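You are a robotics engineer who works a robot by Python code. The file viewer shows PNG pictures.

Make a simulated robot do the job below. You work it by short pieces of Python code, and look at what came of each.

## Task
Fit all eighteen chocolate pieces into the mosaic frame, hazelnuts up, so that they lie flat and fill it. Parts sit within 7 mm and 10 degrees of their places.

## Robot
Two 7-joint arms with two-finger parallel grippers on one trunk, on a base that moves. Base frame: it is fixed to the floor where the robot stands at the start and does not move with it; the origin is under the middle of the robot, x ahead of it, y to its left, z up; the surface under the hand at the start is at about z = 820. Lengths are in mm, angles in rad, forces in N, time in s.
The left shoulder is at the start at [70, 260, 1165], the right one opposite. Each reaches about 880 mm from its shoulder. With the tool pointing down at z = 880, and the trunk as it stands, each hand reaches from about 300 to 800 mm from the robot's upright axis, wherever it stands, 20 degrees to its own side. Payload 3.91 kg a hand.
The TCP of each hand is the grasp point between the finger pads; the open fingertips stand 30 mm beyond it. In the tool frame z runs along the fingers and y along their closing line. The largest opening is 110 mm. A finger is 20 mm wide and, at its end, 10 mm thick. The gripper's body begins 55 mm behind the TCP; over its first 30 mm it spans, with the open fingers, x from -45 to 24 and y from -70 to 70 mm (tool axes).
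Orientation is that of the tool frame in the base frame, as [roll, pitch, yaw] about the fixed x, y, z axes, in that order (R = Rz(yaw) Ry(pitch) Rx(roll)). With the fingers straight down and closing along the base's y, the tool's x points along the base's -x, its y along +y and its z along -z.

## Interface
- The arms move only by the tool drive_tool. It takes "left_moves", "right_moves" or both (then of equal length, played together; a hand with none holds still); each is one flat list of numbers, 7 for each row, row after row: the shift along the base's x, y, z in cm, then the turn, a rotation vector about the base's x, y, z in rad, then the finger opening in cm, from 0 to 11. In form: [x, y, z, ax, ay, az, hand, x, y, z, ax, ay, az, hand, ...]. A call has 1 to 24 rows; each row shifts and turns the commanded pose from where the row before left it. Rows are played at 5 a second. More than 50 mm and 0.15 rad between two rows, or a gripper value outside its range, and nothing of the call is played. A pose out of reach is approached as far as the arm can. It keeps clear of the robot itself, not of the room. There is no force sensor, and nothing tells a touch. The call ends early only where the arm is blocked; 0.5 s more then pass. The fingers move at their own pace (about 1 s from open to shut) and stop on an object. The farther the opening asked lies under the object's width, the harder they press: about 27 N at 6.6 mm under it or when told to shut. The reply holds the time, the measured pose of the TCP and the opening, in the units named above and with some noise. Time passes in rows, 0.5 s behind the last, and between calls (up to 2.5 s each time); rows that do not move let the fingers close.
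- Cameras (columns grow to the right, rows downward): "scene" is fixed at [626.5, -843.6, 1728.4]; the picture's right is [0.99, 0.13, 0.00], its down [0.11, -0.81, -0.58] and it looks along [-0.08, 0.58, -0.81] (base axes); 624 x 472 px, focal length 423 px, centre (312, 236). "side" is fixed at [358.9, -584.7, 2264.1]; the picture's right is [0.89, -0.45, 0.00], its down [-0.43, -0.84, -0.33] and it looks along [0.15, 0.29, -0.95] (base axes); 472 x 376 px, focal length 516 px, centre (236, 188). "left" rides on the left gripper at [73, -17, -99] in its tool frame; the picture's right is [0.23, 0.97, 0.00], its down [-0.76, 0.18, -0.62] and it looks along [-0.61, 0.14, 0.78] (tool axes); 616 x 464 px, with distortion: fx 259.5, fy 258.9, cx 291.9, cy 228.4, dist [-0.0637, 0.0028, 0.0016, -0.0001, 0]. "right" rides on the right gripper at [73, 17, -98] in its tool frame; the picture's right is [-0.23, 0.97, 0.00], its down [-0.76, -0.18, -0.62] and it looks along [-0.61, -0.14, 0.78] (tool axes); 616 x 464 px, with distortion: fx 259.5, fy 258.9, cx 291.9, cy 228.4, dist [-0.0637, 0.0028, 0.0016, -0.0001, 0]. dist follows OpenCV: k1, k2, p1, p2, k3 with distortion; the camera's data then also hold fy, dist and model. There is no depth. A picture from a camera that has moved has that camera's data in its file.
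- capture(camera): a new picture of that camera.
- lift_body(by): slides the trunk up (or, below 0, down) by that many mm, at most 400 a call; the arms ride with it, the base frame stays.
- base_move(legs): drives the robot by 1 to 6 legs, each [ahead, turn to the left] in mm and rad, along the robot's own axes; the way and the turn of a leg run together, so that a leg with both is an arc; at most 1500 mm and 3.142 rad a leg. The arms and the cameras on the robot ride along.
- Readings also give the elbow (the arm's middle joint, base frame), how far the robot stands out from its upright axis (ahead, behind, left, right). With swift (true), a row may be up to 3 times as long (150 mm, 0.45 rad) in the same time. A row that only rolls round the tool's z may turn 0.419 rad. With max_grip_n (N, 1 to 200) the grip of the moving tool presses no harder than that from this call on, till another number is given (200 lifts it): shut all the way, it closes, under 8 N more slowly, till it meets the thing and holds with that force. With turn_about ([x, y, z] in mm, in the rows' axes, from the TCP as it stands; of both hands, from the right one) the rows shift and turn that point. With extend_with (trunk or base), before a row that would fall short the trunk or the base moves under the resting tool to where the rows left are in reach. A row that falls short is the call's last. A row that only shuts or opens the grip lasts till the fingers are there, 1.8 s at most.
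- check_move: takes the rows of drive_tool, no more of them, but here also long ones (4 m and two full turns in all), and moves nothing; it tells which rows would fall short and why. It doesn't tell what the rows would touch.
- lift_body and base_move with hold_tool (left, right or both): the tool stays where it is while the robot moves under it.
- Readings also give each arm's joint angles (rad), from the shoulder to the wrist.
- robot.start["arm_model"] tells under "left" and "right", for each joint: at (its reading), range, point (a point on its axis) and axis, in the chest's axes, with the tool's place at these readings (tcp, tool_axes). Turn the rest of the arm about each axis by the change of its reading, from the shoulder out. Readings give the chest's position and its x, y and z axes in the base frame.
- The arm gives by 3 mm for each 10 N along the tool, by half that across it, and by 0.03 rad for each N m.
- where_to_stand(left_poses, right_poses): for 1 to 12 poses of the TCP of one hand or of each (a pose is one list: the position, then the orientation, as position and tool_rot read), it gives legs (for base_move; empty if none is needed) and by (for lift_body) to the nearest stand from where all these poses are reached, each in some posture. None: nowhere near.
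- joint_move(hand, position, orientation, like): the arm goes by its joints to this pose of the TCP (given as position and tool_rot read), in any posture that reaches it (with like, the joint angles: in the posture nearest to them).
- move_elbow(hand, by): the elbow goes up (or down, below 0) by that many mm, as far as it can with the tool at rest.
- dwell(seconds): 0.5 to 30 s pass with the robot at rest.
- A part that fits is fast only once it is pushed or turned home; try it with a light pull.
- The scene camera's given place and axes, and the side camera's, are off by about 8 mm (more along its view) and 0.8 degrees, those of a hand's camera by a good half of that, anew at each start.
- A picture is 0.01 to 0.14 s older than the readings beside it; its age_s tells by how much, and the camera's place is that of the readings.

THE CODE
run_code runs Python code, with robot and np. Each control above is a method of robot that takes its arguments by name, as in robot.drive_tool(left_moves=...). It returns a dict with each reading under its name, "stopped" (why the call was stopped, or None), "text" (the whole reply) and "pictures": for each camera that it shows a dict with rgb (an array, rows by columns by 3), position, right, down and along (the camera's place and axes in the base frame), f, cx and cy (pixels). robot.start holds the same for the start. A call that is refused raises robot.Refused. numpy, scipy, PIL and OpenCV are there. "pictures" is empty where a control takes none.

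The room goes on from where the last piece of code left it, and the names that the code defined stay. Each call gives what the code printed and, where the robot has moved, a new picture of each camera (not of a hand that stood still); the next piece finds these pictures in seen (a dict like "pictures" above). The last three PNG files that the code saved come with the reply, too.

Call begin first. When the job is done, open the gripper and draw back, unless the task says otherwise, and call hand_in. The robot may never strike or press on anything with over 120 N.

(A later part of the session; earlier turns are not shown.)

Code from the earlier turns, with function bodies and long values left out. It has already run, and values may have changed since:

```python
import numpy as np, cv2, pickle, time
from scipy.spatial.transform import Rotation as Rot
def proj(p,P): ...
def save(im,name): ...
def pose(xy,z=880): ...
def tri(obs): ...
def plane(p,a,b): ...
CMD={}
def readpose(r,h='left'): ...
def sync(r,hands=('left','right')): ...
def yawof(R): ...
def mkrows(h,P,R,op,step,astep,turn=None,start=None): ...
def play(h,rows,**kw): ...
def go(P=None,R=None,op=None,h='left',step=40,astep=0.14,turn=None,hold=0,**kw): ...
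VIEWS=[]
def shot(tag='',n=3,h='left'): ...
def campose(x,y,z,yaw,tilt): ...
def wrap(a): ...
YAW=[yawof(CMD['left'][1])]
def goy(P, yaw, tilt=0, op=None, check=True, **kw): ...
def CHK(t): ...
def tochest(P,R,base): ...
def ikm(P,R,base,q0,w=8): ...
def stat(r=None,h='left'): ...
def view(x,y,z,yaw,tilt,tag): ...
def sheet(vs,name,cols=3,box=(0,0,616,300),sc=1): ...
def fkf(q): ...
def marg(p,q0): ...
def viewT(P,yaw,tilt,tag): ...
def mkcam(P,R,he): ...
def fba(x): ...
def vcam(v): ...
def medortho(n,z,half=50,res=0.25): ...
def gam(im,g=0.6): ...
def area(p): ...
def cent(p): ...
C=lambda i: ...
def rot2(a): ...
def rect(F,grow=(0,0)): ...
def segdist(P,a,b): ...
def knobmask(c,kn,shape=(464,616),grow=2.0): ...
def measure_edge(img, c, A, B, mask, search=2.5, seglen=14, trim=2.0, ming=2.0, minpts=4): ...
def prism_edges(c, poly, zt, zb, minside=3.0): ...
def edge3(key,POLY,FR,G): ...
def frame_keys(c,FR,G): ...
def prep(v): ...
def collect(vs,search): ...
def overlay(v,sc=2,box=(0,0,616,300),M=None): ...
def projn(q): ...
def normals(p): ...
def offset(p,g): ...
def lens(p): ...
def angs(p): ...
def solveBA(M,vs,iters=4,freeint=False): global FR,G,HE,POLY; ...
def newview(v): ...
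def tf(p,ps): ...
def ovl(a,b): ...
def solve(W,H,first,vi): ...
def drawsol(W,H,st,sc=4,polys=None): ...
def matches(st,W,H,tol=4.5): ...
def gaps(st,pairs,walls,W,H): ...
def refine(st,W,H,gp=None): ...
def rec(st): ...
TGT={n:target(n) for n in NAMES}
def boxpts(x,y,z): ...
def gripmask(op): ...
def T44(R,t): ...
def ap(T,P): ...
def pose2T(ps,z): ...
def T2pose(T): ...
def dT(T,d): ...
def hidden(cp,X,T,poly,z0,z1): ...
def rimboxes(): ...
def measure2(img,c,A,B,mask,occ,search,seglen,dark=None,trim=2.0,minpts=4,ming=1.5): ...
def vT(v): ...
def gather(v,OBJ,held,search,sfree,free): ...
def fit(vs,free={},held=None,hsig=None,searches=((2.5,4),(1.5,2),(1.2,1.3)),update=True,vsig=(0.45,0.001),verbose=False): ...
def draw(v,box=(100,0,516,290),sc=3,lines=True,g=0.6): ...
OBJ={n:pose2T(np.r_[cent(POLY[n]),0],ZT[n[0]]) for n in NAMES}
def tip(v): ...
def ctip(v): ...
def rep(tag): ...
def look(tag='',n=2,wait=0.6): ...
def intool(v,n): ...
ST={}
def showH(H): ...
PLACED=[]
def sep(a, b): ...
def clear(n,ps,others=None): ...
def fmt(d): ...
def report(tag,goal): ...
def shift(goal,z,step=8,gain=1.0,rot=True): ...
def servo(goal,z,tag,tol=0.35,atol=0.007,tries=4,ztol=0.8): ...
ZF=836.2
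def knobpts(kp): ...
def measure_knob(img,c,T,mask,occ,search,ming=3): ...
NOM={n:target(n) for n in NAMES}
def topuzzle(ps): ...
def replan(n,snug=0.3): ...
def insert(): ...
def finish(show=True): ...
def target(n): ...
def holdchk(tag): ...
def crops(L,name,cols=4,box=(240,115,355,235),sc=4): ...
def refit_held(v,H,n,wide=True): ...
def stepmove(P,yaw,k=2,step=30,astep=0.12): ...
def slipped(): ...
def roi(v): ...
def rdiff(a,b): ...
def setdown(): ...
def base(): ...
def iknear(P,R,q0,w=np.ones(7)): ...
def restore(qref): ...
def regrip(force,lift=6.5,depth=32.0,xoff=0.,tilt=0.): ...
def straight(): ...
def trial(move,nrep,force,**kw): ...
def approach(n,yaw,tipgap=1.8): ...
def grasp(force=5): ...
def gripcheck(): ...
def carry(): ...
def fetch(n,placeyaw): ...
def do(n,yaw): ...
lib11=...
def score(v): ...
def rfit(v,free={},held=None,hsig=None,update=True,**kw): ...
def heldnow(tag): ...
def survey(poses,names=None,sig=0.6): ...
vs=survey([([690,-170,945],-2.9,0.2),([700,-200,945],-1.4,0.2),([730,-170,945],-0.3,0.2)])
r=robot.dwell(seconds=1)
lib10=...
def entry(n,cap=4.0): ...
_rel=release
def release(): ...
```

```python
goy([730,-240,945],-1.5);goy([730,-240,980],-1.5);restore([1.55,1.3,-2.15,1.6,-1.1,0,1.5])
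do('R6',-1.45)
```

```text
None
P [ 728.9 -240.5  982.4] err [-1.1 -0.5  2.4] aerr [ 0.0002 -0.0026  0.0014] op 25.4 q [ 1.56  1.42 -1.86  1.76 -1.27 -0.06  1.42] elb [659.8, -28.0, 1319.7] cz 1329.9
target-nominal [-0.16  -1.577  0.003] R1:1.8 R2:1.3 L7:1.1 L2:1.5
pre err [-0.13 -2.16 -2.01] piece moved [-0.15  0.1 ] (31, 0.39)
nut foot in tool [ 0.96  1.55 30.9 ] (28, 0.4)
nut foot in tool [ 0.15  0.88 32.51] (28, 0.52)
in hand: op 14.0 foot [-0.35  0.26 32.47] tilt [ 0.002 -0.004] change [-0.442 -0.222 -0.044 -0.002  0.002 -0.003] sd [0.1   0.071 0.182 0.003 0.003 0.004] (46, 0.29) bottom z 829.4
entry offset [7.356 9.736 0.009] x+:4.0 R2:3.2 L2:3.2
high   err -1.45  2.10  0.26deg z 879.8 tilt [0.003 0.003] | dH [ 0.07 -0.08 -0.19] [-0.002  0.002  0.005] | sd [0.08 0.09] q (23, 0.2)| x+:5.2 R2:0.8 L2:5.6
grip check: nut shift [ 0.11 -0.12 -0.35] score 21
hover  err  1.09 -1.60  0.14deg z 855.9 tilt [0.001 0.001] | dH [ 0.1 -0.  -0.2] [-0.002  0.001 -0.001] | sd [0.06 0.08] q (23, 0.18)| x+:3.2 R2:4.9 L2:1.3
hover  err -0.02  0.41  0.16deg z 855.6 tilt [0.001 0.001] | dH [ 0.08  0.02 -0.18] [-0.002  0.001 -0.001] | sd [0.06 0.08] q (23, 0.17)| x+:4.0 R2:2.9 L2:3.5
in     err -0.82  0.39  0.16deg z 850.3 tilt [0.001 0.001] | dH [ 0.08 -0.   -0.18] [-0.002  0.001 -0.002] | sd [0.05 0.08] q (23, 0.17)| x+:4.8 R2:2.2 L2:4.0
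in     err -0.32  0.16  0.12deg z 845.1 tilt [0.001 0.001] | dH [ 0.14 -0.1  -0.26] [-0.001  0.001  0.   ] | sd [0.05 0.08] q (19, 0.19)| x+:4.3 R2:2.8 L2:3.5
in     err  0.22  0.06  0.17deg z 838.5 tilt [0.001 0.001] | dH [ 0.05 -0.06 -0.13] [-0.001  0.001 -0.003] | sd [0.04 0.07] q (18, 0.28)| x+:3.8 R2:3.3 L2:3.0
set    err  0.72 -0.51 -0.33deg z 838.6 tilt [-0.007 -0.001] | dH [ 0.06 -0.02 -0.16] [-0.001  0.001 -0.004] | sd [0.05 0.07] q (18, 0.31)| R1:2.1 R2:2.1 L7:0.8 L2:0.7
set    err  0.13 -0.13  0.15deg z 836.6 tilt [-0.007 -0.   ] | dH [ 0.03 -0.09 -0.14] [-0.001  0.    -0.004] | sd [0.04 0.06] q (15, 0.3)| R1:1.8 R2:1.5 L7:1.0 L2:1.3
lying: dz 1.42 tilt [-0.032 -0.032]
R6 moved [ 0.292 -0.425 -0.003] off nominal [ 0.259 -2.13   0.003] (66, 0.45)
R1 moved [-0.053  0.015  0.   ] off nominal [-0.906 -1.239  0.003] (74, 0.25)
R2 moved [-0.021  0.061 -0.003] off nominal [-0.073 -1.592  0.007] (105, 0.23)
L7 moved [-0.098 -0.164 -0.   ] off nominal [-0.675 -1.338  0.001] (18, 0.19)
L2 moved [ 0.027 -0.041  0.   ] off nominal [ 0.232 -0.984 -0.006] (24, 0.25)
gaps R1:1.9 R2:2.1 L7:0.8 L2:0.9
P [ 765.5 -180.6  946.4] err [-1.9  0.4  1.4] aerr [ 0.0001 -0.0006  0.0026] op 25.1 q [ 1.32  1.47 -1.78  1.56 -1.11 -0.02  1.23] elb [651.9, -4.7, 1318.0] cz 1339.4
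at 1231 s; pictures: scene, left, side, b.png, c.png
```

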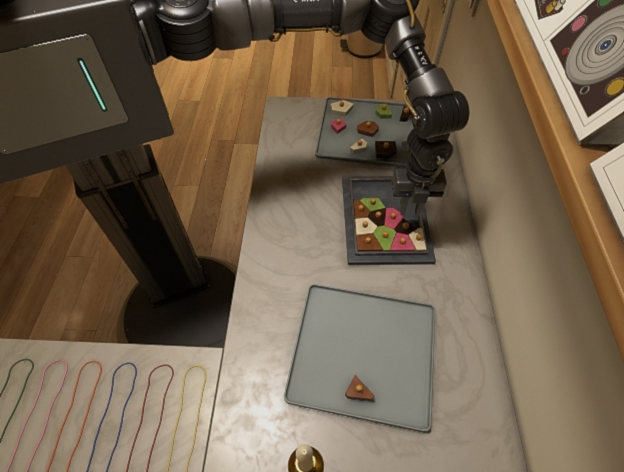

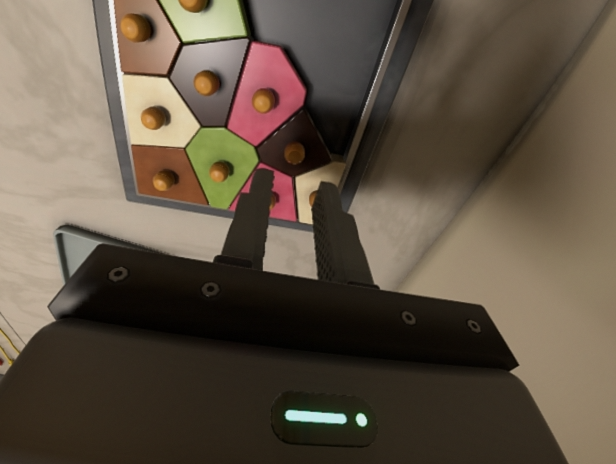

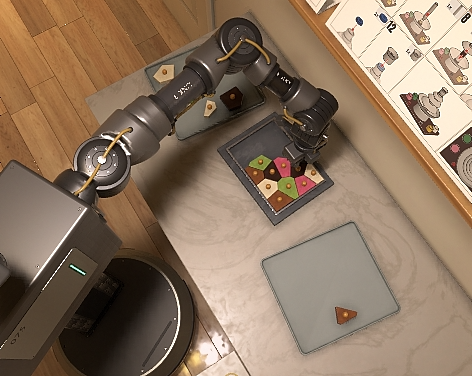

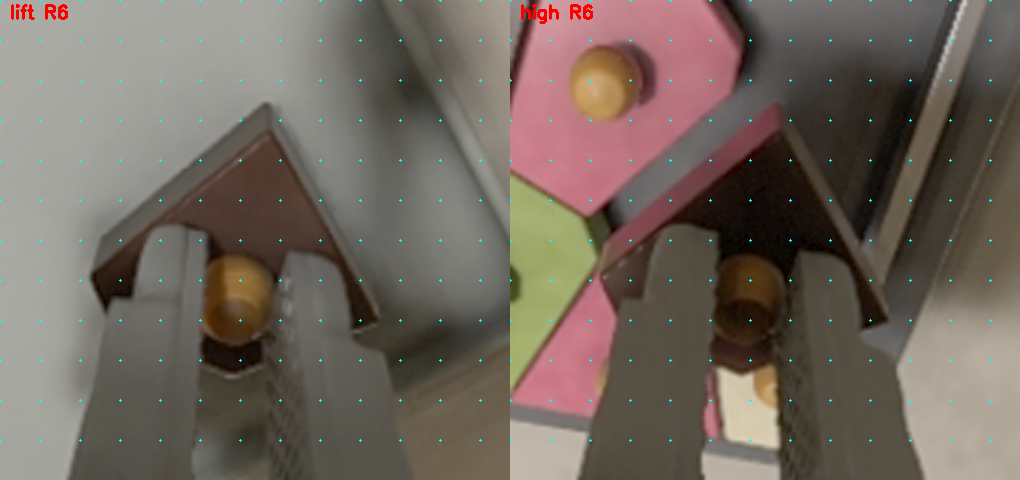

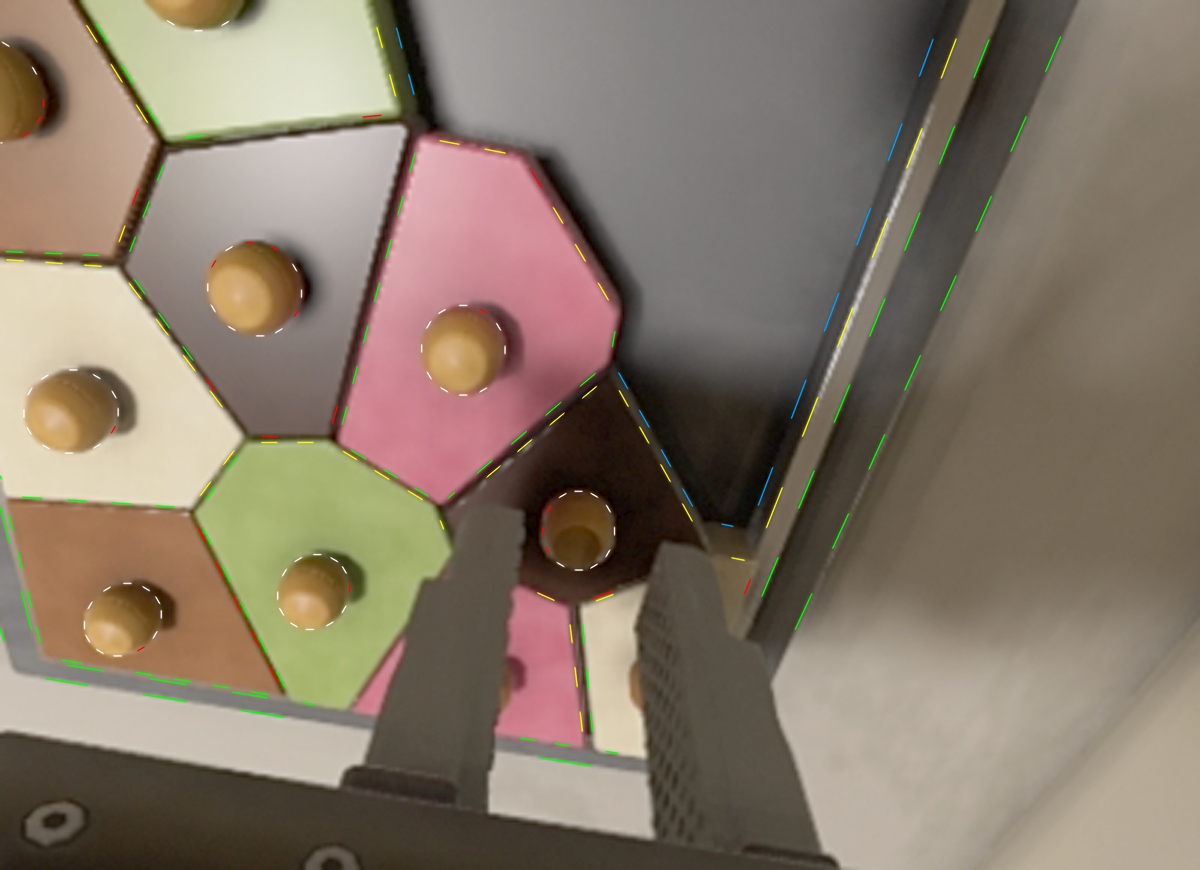

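```python
do('R5',-1.6)
```

```text
target-nominal [ 0.243 -2.054  0.002] x+:1.4 R2:1.5 L2:-0.0 R6:1.7
pre err [ 1.69 -2.42 -0.84] piece moved [0.07 0.26] (30, 0.37)
nut foot in tool [ 1.03  0.79 32.92] (28, 0.45)
nut foot in tool [ 1.01  0.67 33.02] (27, 0.42)
nut foot in tool [-0.3  -0.07 31.71] (25, 0.45)
in hand: op 14.3 foot [-0.38  0.51 31.75] tilt [0.003 0.004] change [-0.268  0.044 -0.158 -0.001 -0.001 -0.004] sd [0.113 0.086 0.18  0.003 0.003 0.004] (35, 0.56) bottom z 831.3
entry offset [-0.612  3.369 -0.002] x+:1.5 R2:1.5 L2:3.4 R6:3.9
high   err -0.49  0.85 -0.14deg z 876.9 tilt [ 0.001 -0.001] | dH [ 0.21  0.04 -0.53] [ 0.    -0.001  0.01 ] | sd [0.08 0.12] q (15, 0.4)| x+:1.8 R2:1.2 L2:4.2 R6:4.2
grip check: nut shift [-0.71 -0.37  1.22] score 13
hover  err  0.54 -1.56  0.19deg z 856.6 tilt [-0.002 -0.   ] | dH [-0.14 -0.09  0.32] [-0.001 -0.001  0.004] | sd [0.06 0.11] q (16, 0.25)| x+:1.1 R2:1.7 L2:1.8 R6:3.1
hover  err -0.44  0.46  0.18deg z 856.9 tilt [-0.001  0.   ] | dH [-0.07 -0.15  0.27] [-0.001 -0.     0.005] | sd [0.06 0.11] q (15, 0.29)| x+:1.8 R2:1.2 L2:3.9 R6:4.0
hover  err -0.25  0.40 -0.32deg z 856.4 tilt [-0.001 -0.   ] | dH [-0.12 -0.09  0.27] [-0.001 -0.001  0.002] | sd [0.06 0.11] q (15, 0.32)| x+:1.5 R2:1.4 L2:3.7 R6:3.9
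hover  err  0.07 -0.48  0.21deg z 856.3 tilt [-0.002  0.   ] | dH [-0.16 -0.06  0.35] [-0.001 -0.001  0.002] | sd [0.06 0.11] q (15, 0.27)| x+:1.4 R2:1.4 L2:2.9 R6:3.6
hover  err  0.35  0.18 -0.33deg z 856.3 tilt [0. 0.] | dH [-0.14 -0.08  0.31] [-0.001 -0.001  0.003] | sd [0.06 0.11] q (16, 0.27)| x+:1.0 R2:1.9 L2:3.4 R6:4.1
hover not settled
at 1255 s; pictures: scene, left, side, b.png, a.png
```

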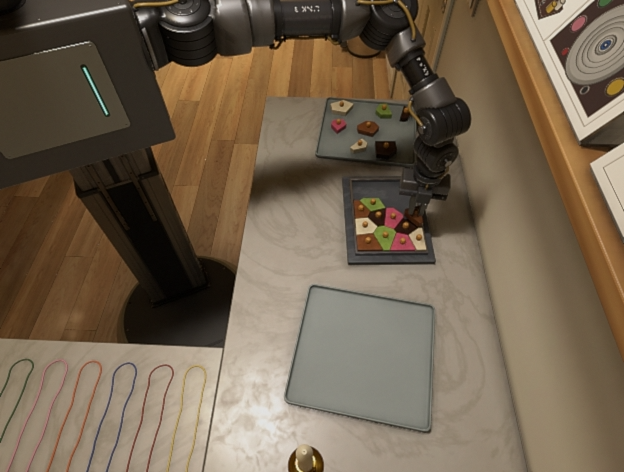

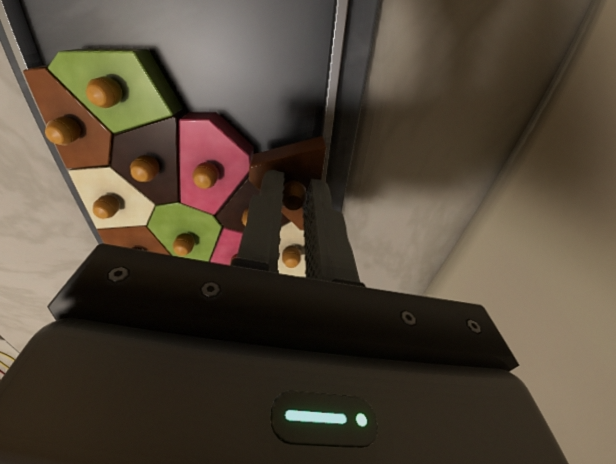

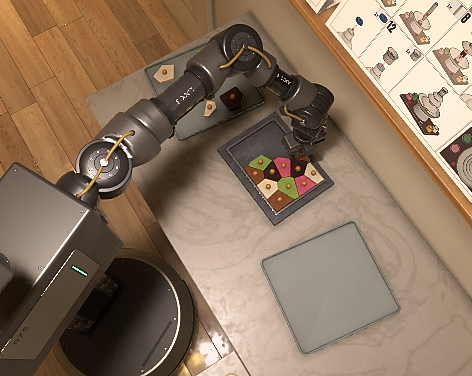

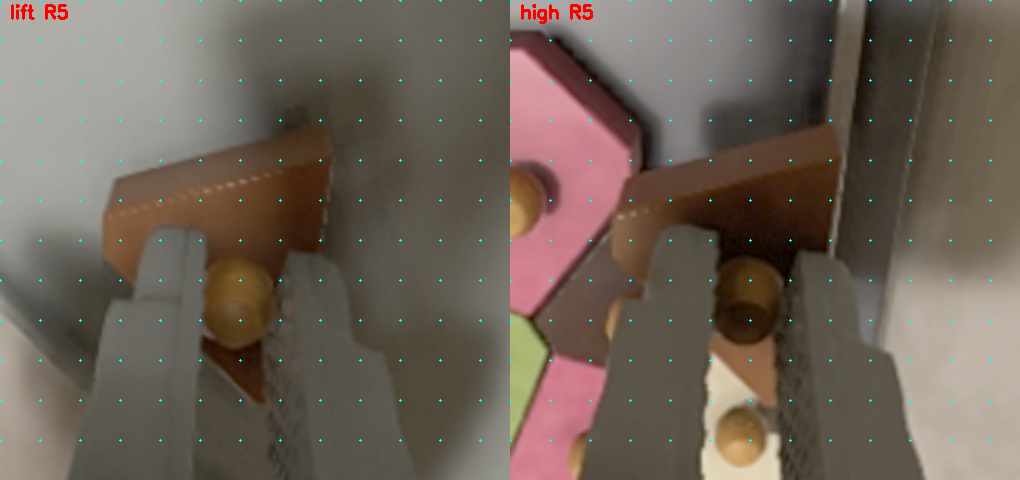

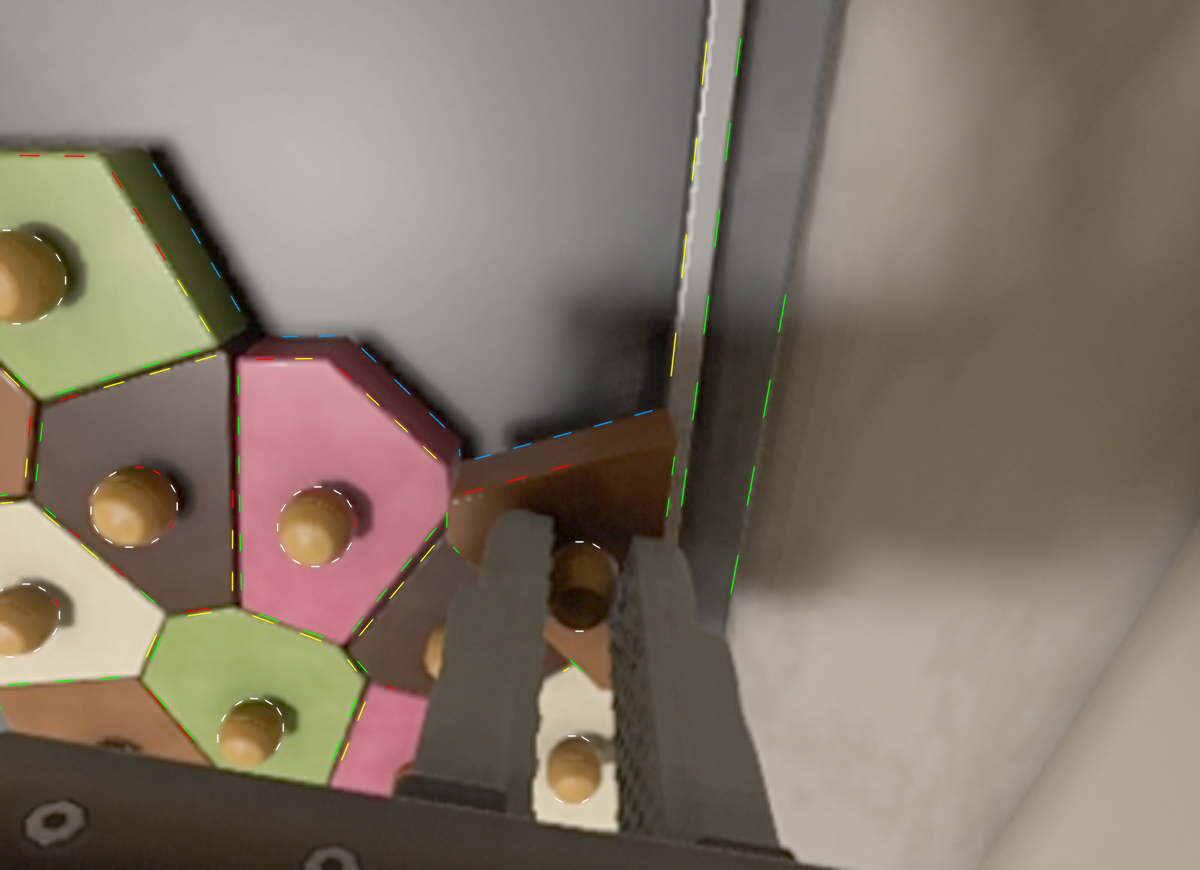

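```python
from scipy.optimize import minimize
def entry(n,cap=4.0):
    def f(x):
        c=np.array(list(clear(n,TGT[n]+x*[1,1,1/30.]).values())+[cap]);return np.log(np.exp(-c*4).sum())/4+0.004*x[:2]@x[:2]+0.15*x[2]**2
    best=None
    for x0 in [np.zeros(3)]+[np.array([14*np.cos(a),14*np.sin(a),0]) for a in np.arange(8)*np.pi/4]:
        if f(x0)>6 and x0.any(): continue
        o=minimize(f,x0,method='Nelder-Mead',options=dict(initial_simplex=x0+np.r_[np.zeros((1,3)),np.eye(3)*1.0],xatol=.03,fatol=.003))
        if best is None or o.fun<best.fun-0.05: best=o
    return TGT[n]+best.x*[1,1,1/30.]
def unjam(n,mn=0.8):
    def f(x):
        c=np.array(list(clear(n,TGT[n]+x*[1,1,1/30.]).values()));return 8*np.sum(np.minimum(c-mn,0)**2)+x@x
    if f(np.zeros(3))>0:
        o=minimize(f,np.zeros(3),method='Nelder-Mead',options=dict(initial_simplex=np.r_[np.zeros((1,3)),np.eye(3)*.4],xatol=.02,fatol=.002));TGT[n]=TGT[n]+o.x*[1,1,1/30.]
        print('target eased',(TGT[n]-NOM[n]).round(3),fmt(clear(n,TGT[n])))
_replan=replan
def replan(n): _replan(n);unjam(n)
def shift(goal,z,step=8,gain=1.0,rot=True):
    T=ST['T'];ps=T2pose(T);da=wrap(goal[2]-ps[2]) if rot else 0
    da=0 if abs(da)<0.0062 else da-0.002*np.sign(da)
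    e=goal[:2]-ps[:2];L=np.linalg.norm(e)
    if gain<1: e=e*(0.6 if L<1.0 else (L-0.4)/L)
    d=np.r_[e,0 if z is None else z-T[2,3]]
    go(CMD['left'][0]+d,Rot.from_euler('z',da).as_matrix()@CMD['left'][1],step=step,astep=0.05)
def slidepath(n,a,b):
    # way points from a to b that keep the most room
    d=b[:2]-a[:2];L=np.linalg.norm(d)
    if L<7.5: return []
    no=np.array([-d[1],d[0]])/L;out=[]
    for t in np.linspace(0,1,int(np.ceil(L/5.5))+1)[1:-1]:
        p=a+t*(b-a);ss=np.arange(-4,4.01,0.25);c=[min(list(clear(n,p+np.r_[no*s_,0]).values())+[3])-0.02*abs(s_) for s_ in ss]
        out.append(p+np.r_[no*ss[int(np.argmax(c))],0])
    return out
def insert():
    n=ST['n'];goal=ST['goal']
    for z in (850.5,845,839):
        shift(goal,z,step=3,gain=0.7);v,T=heldnow('in');report('in',goal)
        if T[2,3]>z+1.8 or np.abs(ST['dH'][:3]).max()>0.95 or np.abs(ST['dH'][3:]).max()>0.03: raise RuntimeError('held up on the way down')
    for p in slidepath(n,goal,TGT[n]):
        shift(p,838.5,step=2);v,T=heldnow('slide');report('slide',p)
        if np.abs(ST['dH'][:3]).max()>0.95 or np.abs(ST['dH'][3:]).max()>0.035: raise RuntimeError('the piece moved in the hand')
    shift(TGT[n],837.4,step=2,gain=0.7)
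    for k in range(7):
        v,T=heldnow('set');e=report('set',TGT[n])
        if np.abs(ST['dH'][:3]).max()>1.0 or np.abs(ST['dH'][3:]).max()>0.035: raise RuntimeError('the piece moved in the hand')
        if np.linalg.norm(e[:2])<0.35+0.05*k and abs(e[2])<0.009 and T[2,3]<837.2: return True
        shift(TGT[n],836.5 if T[2,3]>837.2 else 836.7 if T[2,3]<836.4 else None,gain=0.7)
    return False
n='R5';unjam(n);goal=entry(n);ST['goal']=goal;print((goal-TGT[n]).round(2),fmt(clear(n,goal)))
for p in slidepath(n,goal,TGT[n]): print((p-TGT[n]).round(2),fmt(clear(n,p)))
shift(goal,856.8,step=5);m=min(clear(n,goal).values())
if servo(goal,856.5,'hover',tol=max(0.4,(m-1.2)*0.4),atol=0.012,ztol=1.2):
    if insert(): finish()
stat()
```

```text
target eased [ 0.164 -1.48   0.013] x+:1.0 R2:1.5 L2:0.7 R6:1.9
[-5.37 16.04 -0.01] x+:4.3 R2:4.3
[-3.32 12.27 -0.01] x+:2.8 R2:2.6
[-1.74  8.34 -0.01] x+:1.7 R2:1.5
[-0.87  4.17 -0.  ] x+:1.3 R2:1.4 L2:4.9 R6:4.7
hover  err -0.15  0.60 -0.27deg z 856.7 tilt [-0.001 -0.   ] | dH [-0.18 -0.18  0.3 ] [-0.002 -0.002  0.012] | sd [0.07 0.11] q (16, 0.32)| x+:4.3 R2:4.7
in     err -0.31 -0.50 -0.32deg z 850.5 tilt [-0.     0.001] | dH [-0.08 -0.24  0.04] [-0.002 -0.003  0.013] | sd [0.06 0.11] q (17, 0.28)| x+:4.6 R2:3.8
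in     err  0.23 -0.54 -0.33deg z 844.6 tilt [-0.  0.] | dH [-0.03 -0.19 -0.11] [-0.002 -0.003  0.011] | sd [0.06 0.11] q (18, 0.31)| x+:4.0 R2:4.1
in     err -0.58 -0.76 -0.32deg z 838.7 tilt [-0. -0.] | dH [ 0.19 -0.02 -0.57] [-0.001 -0.004  0.017] | sd [0.06 0.1 ] q (18, 0.48)| x+:4.9 R2:3.4
slide  err  0.32  0.30 -0.01deg z 839.2 tilt [-0.001 -0.   ] | dH [-0.06 -0.17 -0.07] [-0.002 -0.004  0.011] | sd [0.05 0.1 ] q (18, 0.34)| x+:2.4 R2:3.0
slide  err -0.10  0.36 -0.18deg z 838.3 tilt [-0.001 -0.001] | dH [-0.1  -0.23 -0.03] [-0.002 -0.004  0.011] | sd [0.05 0.1 ] q (18, 0.36)| x+:1.8 R2:1.5
slide  err -0.09  0.40 -0.37deg z 838.4 tilt [-0.001 -0.001] | dH [-0.12 -0.25  0.02] [-0.002 -0.004  0.01 ] | sd [0.05 0.1 ] q (18, 0.41)| x+:1.6 R2:1.4 L2:5.2 R6:5.1
set    err  0.18  0.19 -0.01deg z 837.6 tilt [-0.001 -0.001] | dH [-0.15 -0.21  0.13] [-0.002 -0.004  0.01 ] | sd [0.05 0.1 ] q (18, 0.39)| x+:0.8 R2:1.7 L2:0.9 R6:2.2
set    err -0.48  0.11 -0.01deg z 836.9 tilt [-0.001 -0.001] | dH [-0.15 -0.1   0.05] [-0.002 -0.004  0.01 ] | sd [0.05 0.1 ] q (18, 0.39)| x+:1.5 R2:1.0 L2:0.9 R6:1.7
set    err -0.44  0.12 -0.02deg z 836.9 tilt [-0.001 -0.001] | dH [-0.13 -0.11  0.04] [-0.002 -0.004  0.01 ] | sd [0.05 0.1 ] q (18, 0.41)| x+:1.4 R2:1.0 L2:0.9 R6:1.8
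set    err -0.43  0.13 -0.01deg z 836.9 tilt [-0.001 -0.001] | dH [-0.14 -0.1   0.03] [-0.002 -0.004  0.01 ] | sd [0.05 0.1 ] q (18, 0.41)| x+:1.4 R2:1.1 L2:0.9 R6:1.8
lying: dz 0.28 tilt [-0.03   0.011]
R5 moved [-0.115 -0.398 -0.017] off nominal [-0.381 -1.748 -0.005] (85, 0.4)
R2 moved [-0.011 -0.004  0.   ] off nominal [-0.084 -1.596  0.007] (108, 0.27)
L2 moved [0.258 0.004 0.002] off nominal [ 0.49  -0.98  -0.004] (39, 0.37)
R6 moved [ 0.077 -0.273 -0.002] off nominal [ 0.336 -2.404  0.001] (20, 0.47)
gaps x+:1.8 R2:1.0 L2:0.3 R6:1.6
P [ 789.9 -148.3  946.7] err [-0.7  1.5  1.7] aerr [ 0.0011  0.0044 -0.0038] op 25.2 q [ 1.36  1.51 -1.79  1.48 -1.14  0.02  0.96] elb [643.1, 7.2, 1310.2] cz 1327.3
at 1275 s; pictures: scene, left, side, c.png
```

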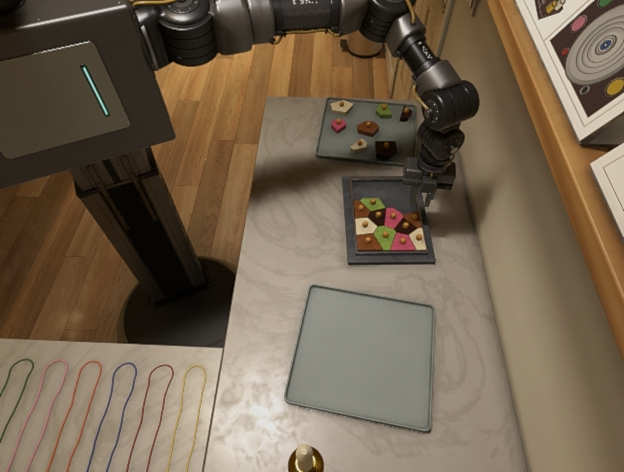

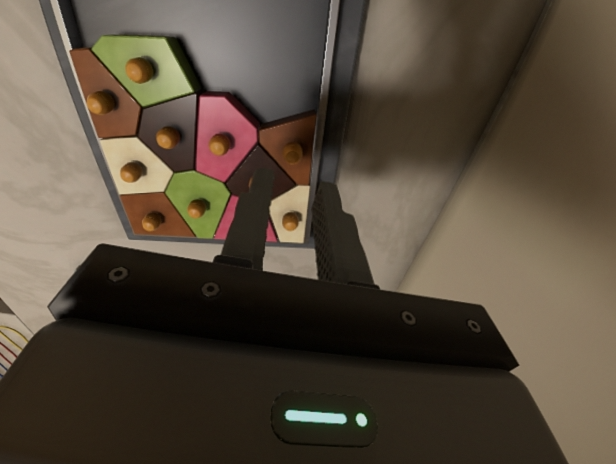

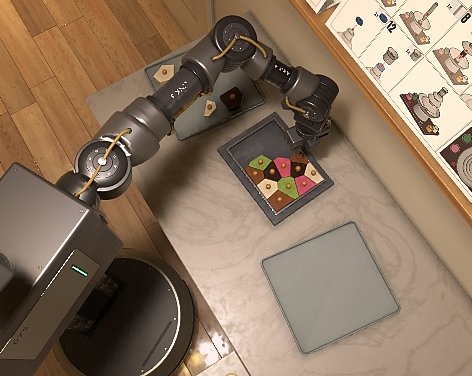

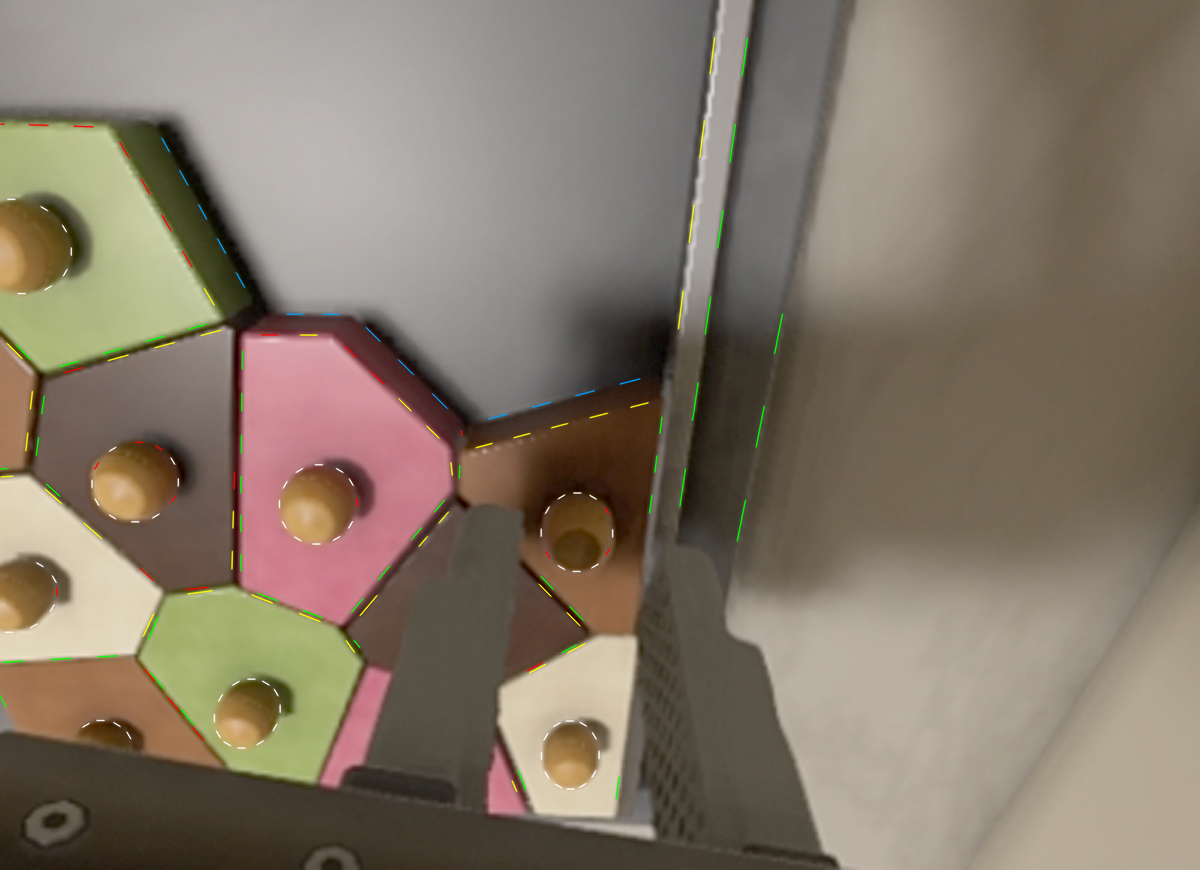

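```python
goy([720,-170,965],-1.3,0,op=110)
r=robot.base_move(legs=[[0,-0.44],[-185,0],[0,0.38]],hold_tool='left');print(r['stopped'],r['robot x, y, heading'])
r=robot.dwell(seconds=1);sync(r);YAW[0]=yawof(CMD['left'][1]);stat()
vs=survey([([750,-200,945],-1.4,0.1),([720,-150,945],-2.9,0.2),([730,-130,945],-4.4,0.15),([760,-150,945],-0.4,0.1)]);stat()
save(np.vstack([draw(v,(100,0,500,260),3,lines=False,g=.7) for v in vs[:2]]),'a.png')
import io,contextlib
def simulate(order):
    global OBJ,PLACED,TGT
    sv=(dict(OBJ),list(PLACED),dict(TGT));out=[]
    with contextlib.redirect_stdout(io.StringIO()):
        for n in order:
            replan(n);g=entry(n);pp=slidepath(n,g,TGT[n])
            out.append('%s %.1f(%.0f,%.1f)'%(n,min(clear(n,g).values()),np.linalg.norm(g[:2]-TGT[n][:2]),min([min(clear(n,p).values()) for p in pp]+[9])));OBJ[n]=pose2T(TGT[n],ZF);PLACED.append(n)
    print(' '.join(out),'|',fmt(clear(n,TGT[n])));OBJ,PLACED,TGT=sv
for o_ in ('L0 L4 L1 L6 L5 L3 L8','L0 L4 L6 L1 L5 L3 L8','L0 L4 L8 L1 L3 L6 L5','L0 L4 L8 L6 L1 L3 L5','L0 L4 L1 L6 L8 L3 L5','L4 L0 L1 L6 L3 L5 L8'): simulate(o_.split())
```

```text
None [19.6, -41.2, -1.075]
P [ 718.3 -166.7  967. ] err [0. 0. 0.] aerr [0. 0. 0.] op 110.1 q [ 1.46  1.22 -1.79  1.57 -1.25 -0.03  1.69] elb [660.2, 48.7, 1308.8] cz 1330.2
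R3 moved [ 0.002 -0.003 -0.001] off nominal [-1.07  -0.188 -0.006] (87, 0.27) | x-:0.2 y-:1.0 R0:0.7 R1:1.3
R0 moved [0.052 0.042 0.003] off nominal [-0.27  -0.886 -0.006] (106, 0.18) | x-:0.7 R3:0.7 R8:1.5 R1:1.1 R7:1.1
R8 moved [ 0.283  0.207 -0.006] off nominal [-0.212 -0.757 -0.004] (66, 0.44) | x-:0.9 R0:1.5 R7:2.4 R4:1.3
R1 moved [ 0.14  -0.081 -0.001] off nominal [-0.766 -1.32   0.002] (109, 0.3) | y-:0.2 R3:1.3 R0:1.1 R7:1.2 R2:1.3 L7:1.8 R6:1.5
R7 moved [0.266 0.267 0.006] off nominal [ 0.236 -1.579 -0.015] (98, 0.53) | R0:1.1 R8:2.4 R1:1.2 R4:1.3 R2:0.6
R4 moved [0.039 0.025 0.005] off nominal [ 0.481 -1.831 -0.   ] (83, 0.3) | R8:1.3 R7:1.3 R2:3.8
R2 moved [0.006 0.008 0.005] off nominal [-0.078 -1.588  0.012] (112, 0.25) | R1:1.3 R7:0.6 R4:3.8 R6:2.2 R5:1.1
L7 moved [0.081 0.01  0.   ] off nominal [-0.594 -1.328  0.001] (75, 0.24) | y-:0.0 R1:1.8 L2:3.0 R6:0.3
L2 moved [0.188 0.01  0.005] off nominal [ 0.678 -0.97   0.001] (87, 0.32) | x+:0.9 y-:0.2 L7:3.0 R6:1.0 R5:0.4
R6 moved [-0.102 -0.117  0.006] off nominal [ 0.235 -2.521  0.007] (88, 0.53) | R1:1.5 R2:2.2 L7:0.3 L2:1.0 R5:2.0
R5 moved [ 0.199 -0.028  0.014] off nominal [-0.182 -1.776  0.01 ] (101, 0.48) | x+:1.5 R2:1.1 L2:0.4 R6:2.0
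P [ 759.3 -151.3  946.2] err [-0.7 -1.3  1.2] aerr [ 0.0006  0.003  -0.0005] op 110.1 q [ 1.32  1.14 -1.66  1.2  -1.31  0.09  2.31] elb [656.6, 21.6, 1287.7] cz 1335.6
L0 4.6(8,2.9) L4 4.7(6,9.0) L1 4.9(4,9.0) L6 3.2(14,2.1) L5 2.1(2,9.0) L3 1.8(1,9.0) L8 1.8(0,9.0) | x+:1.7 y+:2.1 L0:2.3 L4:1.7 L3:2.1
L0 4.6(8,2.9) L4 4.7(6,9.0) L6 4.7(6,9.0) L1 2.8(11,2.0) L5 2.0(1,9.0) L3 1.8(1,9.0) L8 1.8(0,9.0) | x+:1.8 y+:2.1 L0:2.3 L4:1.7 L3:2.2
L0 4.6(8,2.9) L4 4.7(6,9.0) L8 1.8(1,9.0) L1 5.0(4,9.0) L3 1.9(1,9.0) L6 3.2(14,2.1) L5 1.4(0,9.0) | x-:1.1 y+:2.0 L1:2.6 L3:1.4 L6:2.0
L0 4.6(8,2.9) L4 4.7(6,9.0) L8 1.8(1,9.0) L6 4.7(6,9.0) L1 2.8(11,2.0) L3 2.0(1,9.0) L5 1.3(0,9.0) | x-:0.9 y+:2.0 L6:2.1 L1:2.5 L3:1.4
L0 4.6(8,2.9) L4 4.7(6,9.0) L1 4.9(4,9.0) L6 3.2(14,2.1) L8 1.8(1,9.0) L3 1.9(1,9.0) L5 1.3(0,9.0) | x-:1.1 y+:2.0 L1:2.7 L6:2.0 L3:1.4
L4 4.9(5,9.0) L0 1.6(0,9.0) L1 4.9(4,9.0) L6 3.1(14,2.0) L3 1.9(0,9.0) L5 1.0(0,9.0) L8 1.9(0,9.0) | x+:1.9 y+:2.0 L4:1.8 L0:2.3 L3:2.2
at 1306 s; pictures: scene, right, left, side, a.png
```

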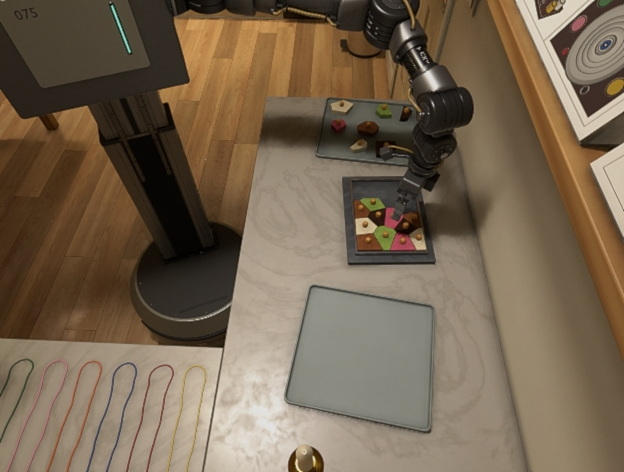

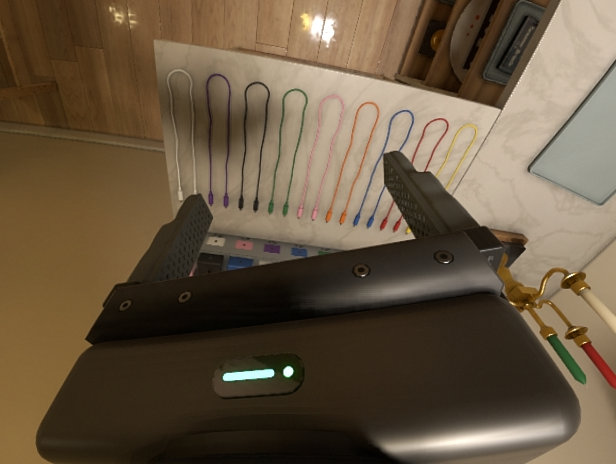

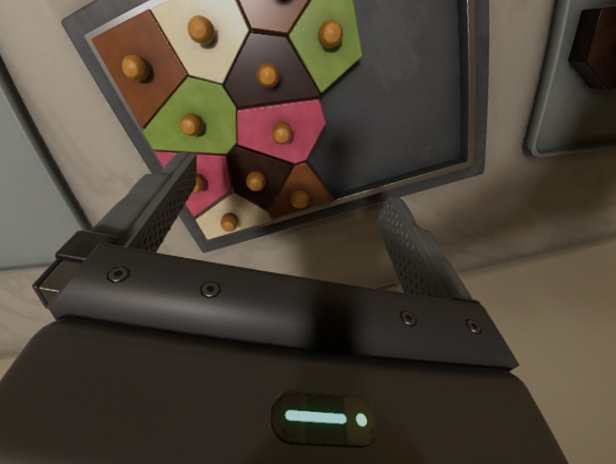

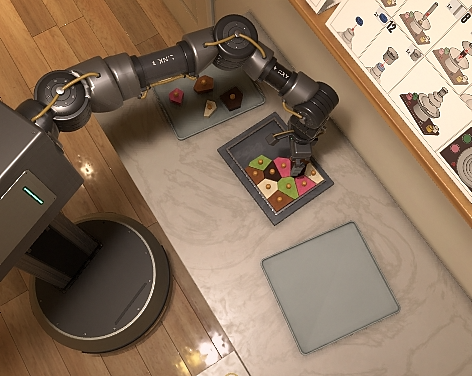

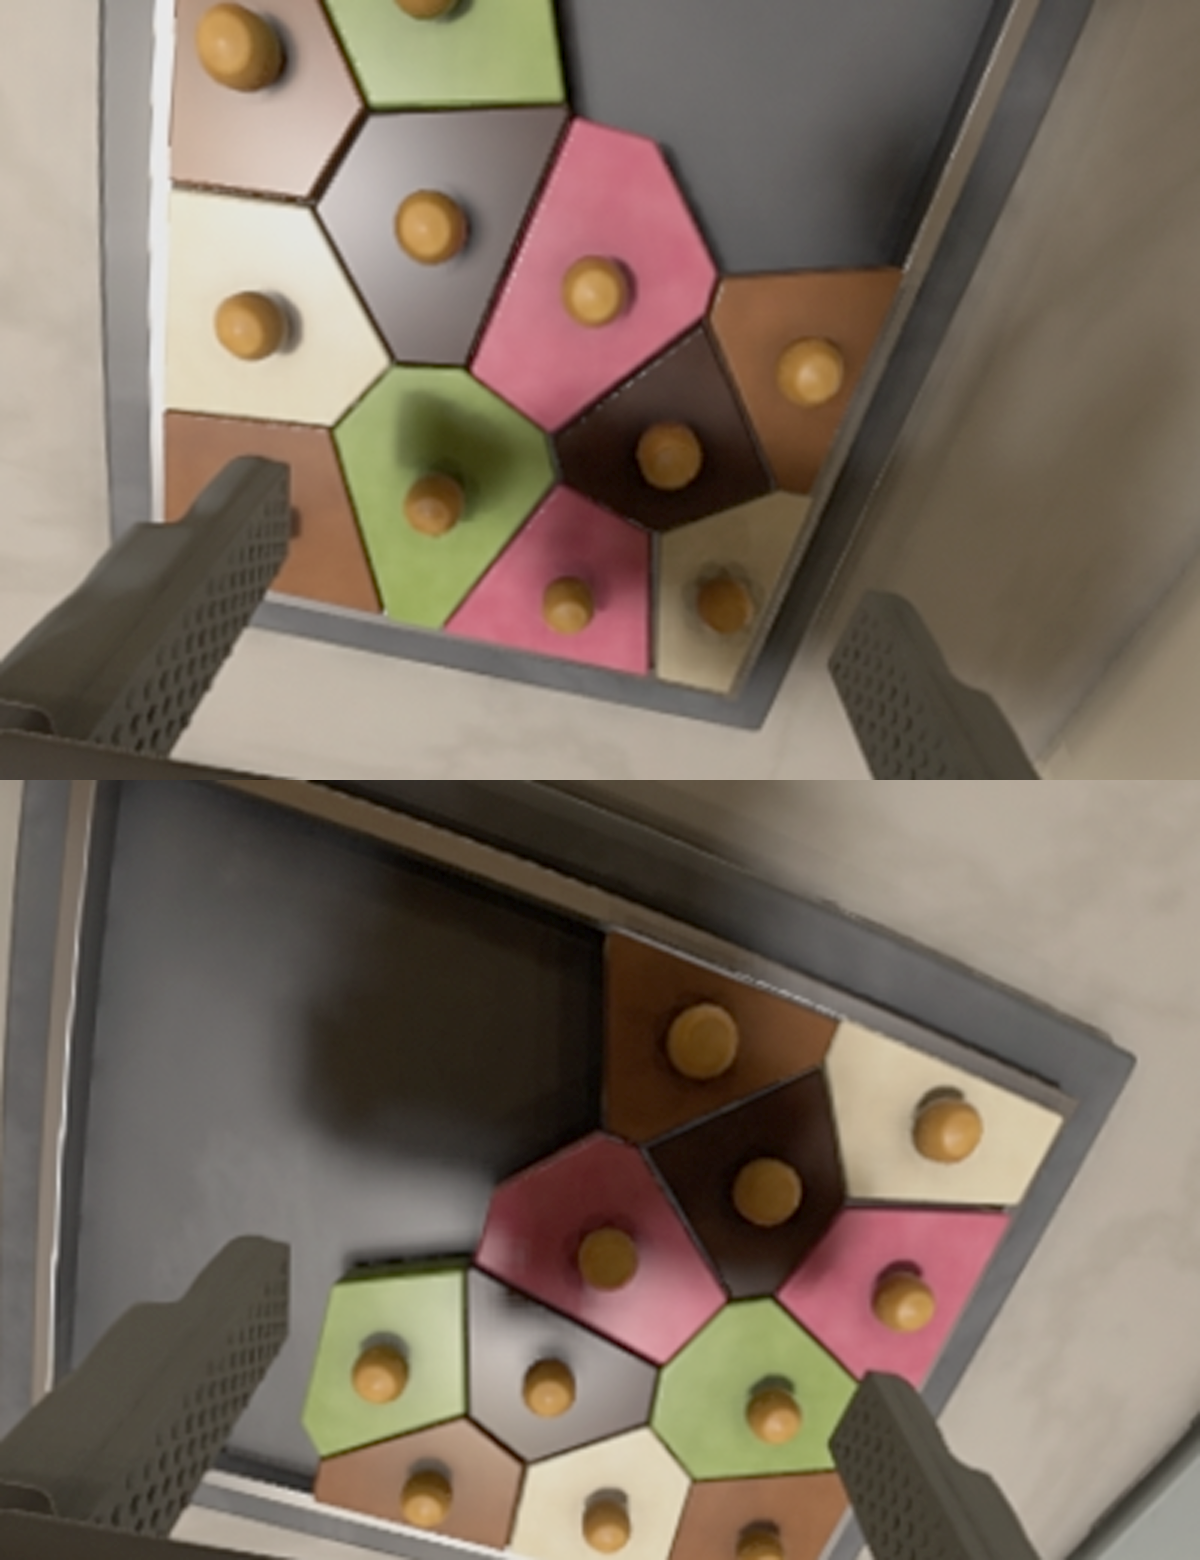

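```python
def replan(n): _replan(n,0.65);unjam(n,0.7)
do('L0',-1.3)
```

```text
target-nominal [ 0.487 -2.155  0.005] x+:1.0 R2:1.5 R5:0.8
pre err [1.41 0.15 0.94] piece moved [0.18 0.07] (36, 0.29)
nut foot in tool [-0.34  1.78 33.41] (35, 0.36)
nut foot in tool [ 0.69  0.66 32.65] (35, 0.38)
nut foot in tool [ 0.4  -0.63 30.74] (34, 0.37)
nut foot in tool [-0.2   0.64 31.85] (34, 0.37)
in hand: op 14.6 foot [-0.41  0.41 32.35] tilt [ 0.006 -0.004] change [-0.121 -0.094  0.065 -0.001 -0.002 -0.003] sd [0.085 0.067 0.147 0.003 0.003 0.003] (58, 0.25) bottom z 829.6
entry offset [-4.61   7.232 -0.002] x+:4.5 R2:4.6
high   err -0.64 -1.07 -0.34deg z 877.1 tilt [-0.007  0.007] | dH [ 0.2  -0.09 -0.43] [-0.001 -0.004  0.009] | sd [0.09 0.09] q (29, 0.16)| x+:5.3 R2:3.2
grip check: nut shift [ 0.33 -0.11 -0.52] score 25
hover  err  0.72  0.51 -0.21deg z 857.2 tilt [-0.008  0.01 ] | dH [ 0.06  0.01 -0.24] [-0.001 -0.003  0.003] | sd [0.07 0.09] q (29, 0.17)| x+:3.7 R2:5.3
in     err  0.41 -0.68 -0.22deg z 849.9 tilt [-0.008  0.009] | dH [ 0.02 -0.01 -0.17] [-0.001 -0.003  0.002] | sd [0.07 0.07] q (29, 0.15)| x+:4.2 R2:4.2
in     err  0.25  0.34 -0.22deg z 846.6 tilt [-0.009  0.01 ] | dH [ 0.06  0.03 -0.26] [-0.002 -0.003  0.003] | sd [0.06 0.07] q (29, 0.18)| x+:4.2 R2:4.9
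in     err -0.08 -0.07 -0.22deg z 838.2 tilt [-0.008  0.009] | dH [ 0.07  0.01 -0.48] [-0.001 -0.004  0.003] | sd [0.06 0.06] q (29, 0.16)| x+:4.6 R2:4.4
slide  err  0.89 -0.19 -0.27deg z 839.0 tilt [-0.008  0.01 ] | dH [ 0.   -0.05 -0.36] [-0.001 -0.004  0.002] | sd [0.06 0.07] q (28, 0.14)| x+:1.9 R2:3.3 R5:4.4
set    err -0.75  1.03 -0.33deg z 837.7 tilt [-0.008  0.01 ] | dH [-0.03 -0.01 -0.21] [-0.001 -0.003  0.002] | sd [0.05 0.07] q (29, 0.18)| x+:1.6 R2:1.8 R5:1.9
set    err -0.26 -0.13 -0.31deg z 836.2 tilt [-0.007  0.009] | dH [ 0.   -0.03 -0.21] [-0.001 -0.002  0.003] | sd [0.05 0.07] q (29, 0.17)| x+:1.3 R2:1.2 R5:0.7
lying: dz 0.29 tilt [-0.015 -0.006]
L0 moved [-0.034  0.206 -0.005] off nominal [ 0.192 -2.077 -0.005] (105, 0.33)
R2 moved [-0.079 -0.021 -0.   ] off nominal [-0.157 -1.609  0.012] (65, 0.32)
R6 moved [ 0.036 -0.028 -0.001] off nominal [ 0.27  -2.549  0.006] (6, 0.56)
R5 moved [-0.052 -0.12  -0.004] off nominal [-0.234 -1.896  0.006] (48, 0.57)
gaps x+:1.2 R2:1.3 R5:1.0
P [ 770.8 -103.1  944. ] err [-2.   0.3 -1. ] aerr [-0.0033 -0.0041 -0.0043] op 24.3 q [ 1.34  1.3  -1.73  1.37 -1.18  0.01  1.43] elb [652.6, 82.5, 1296.9] cz 1335.7
at 1342 s; pictures: scene, left, side, b.png, c.png
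```

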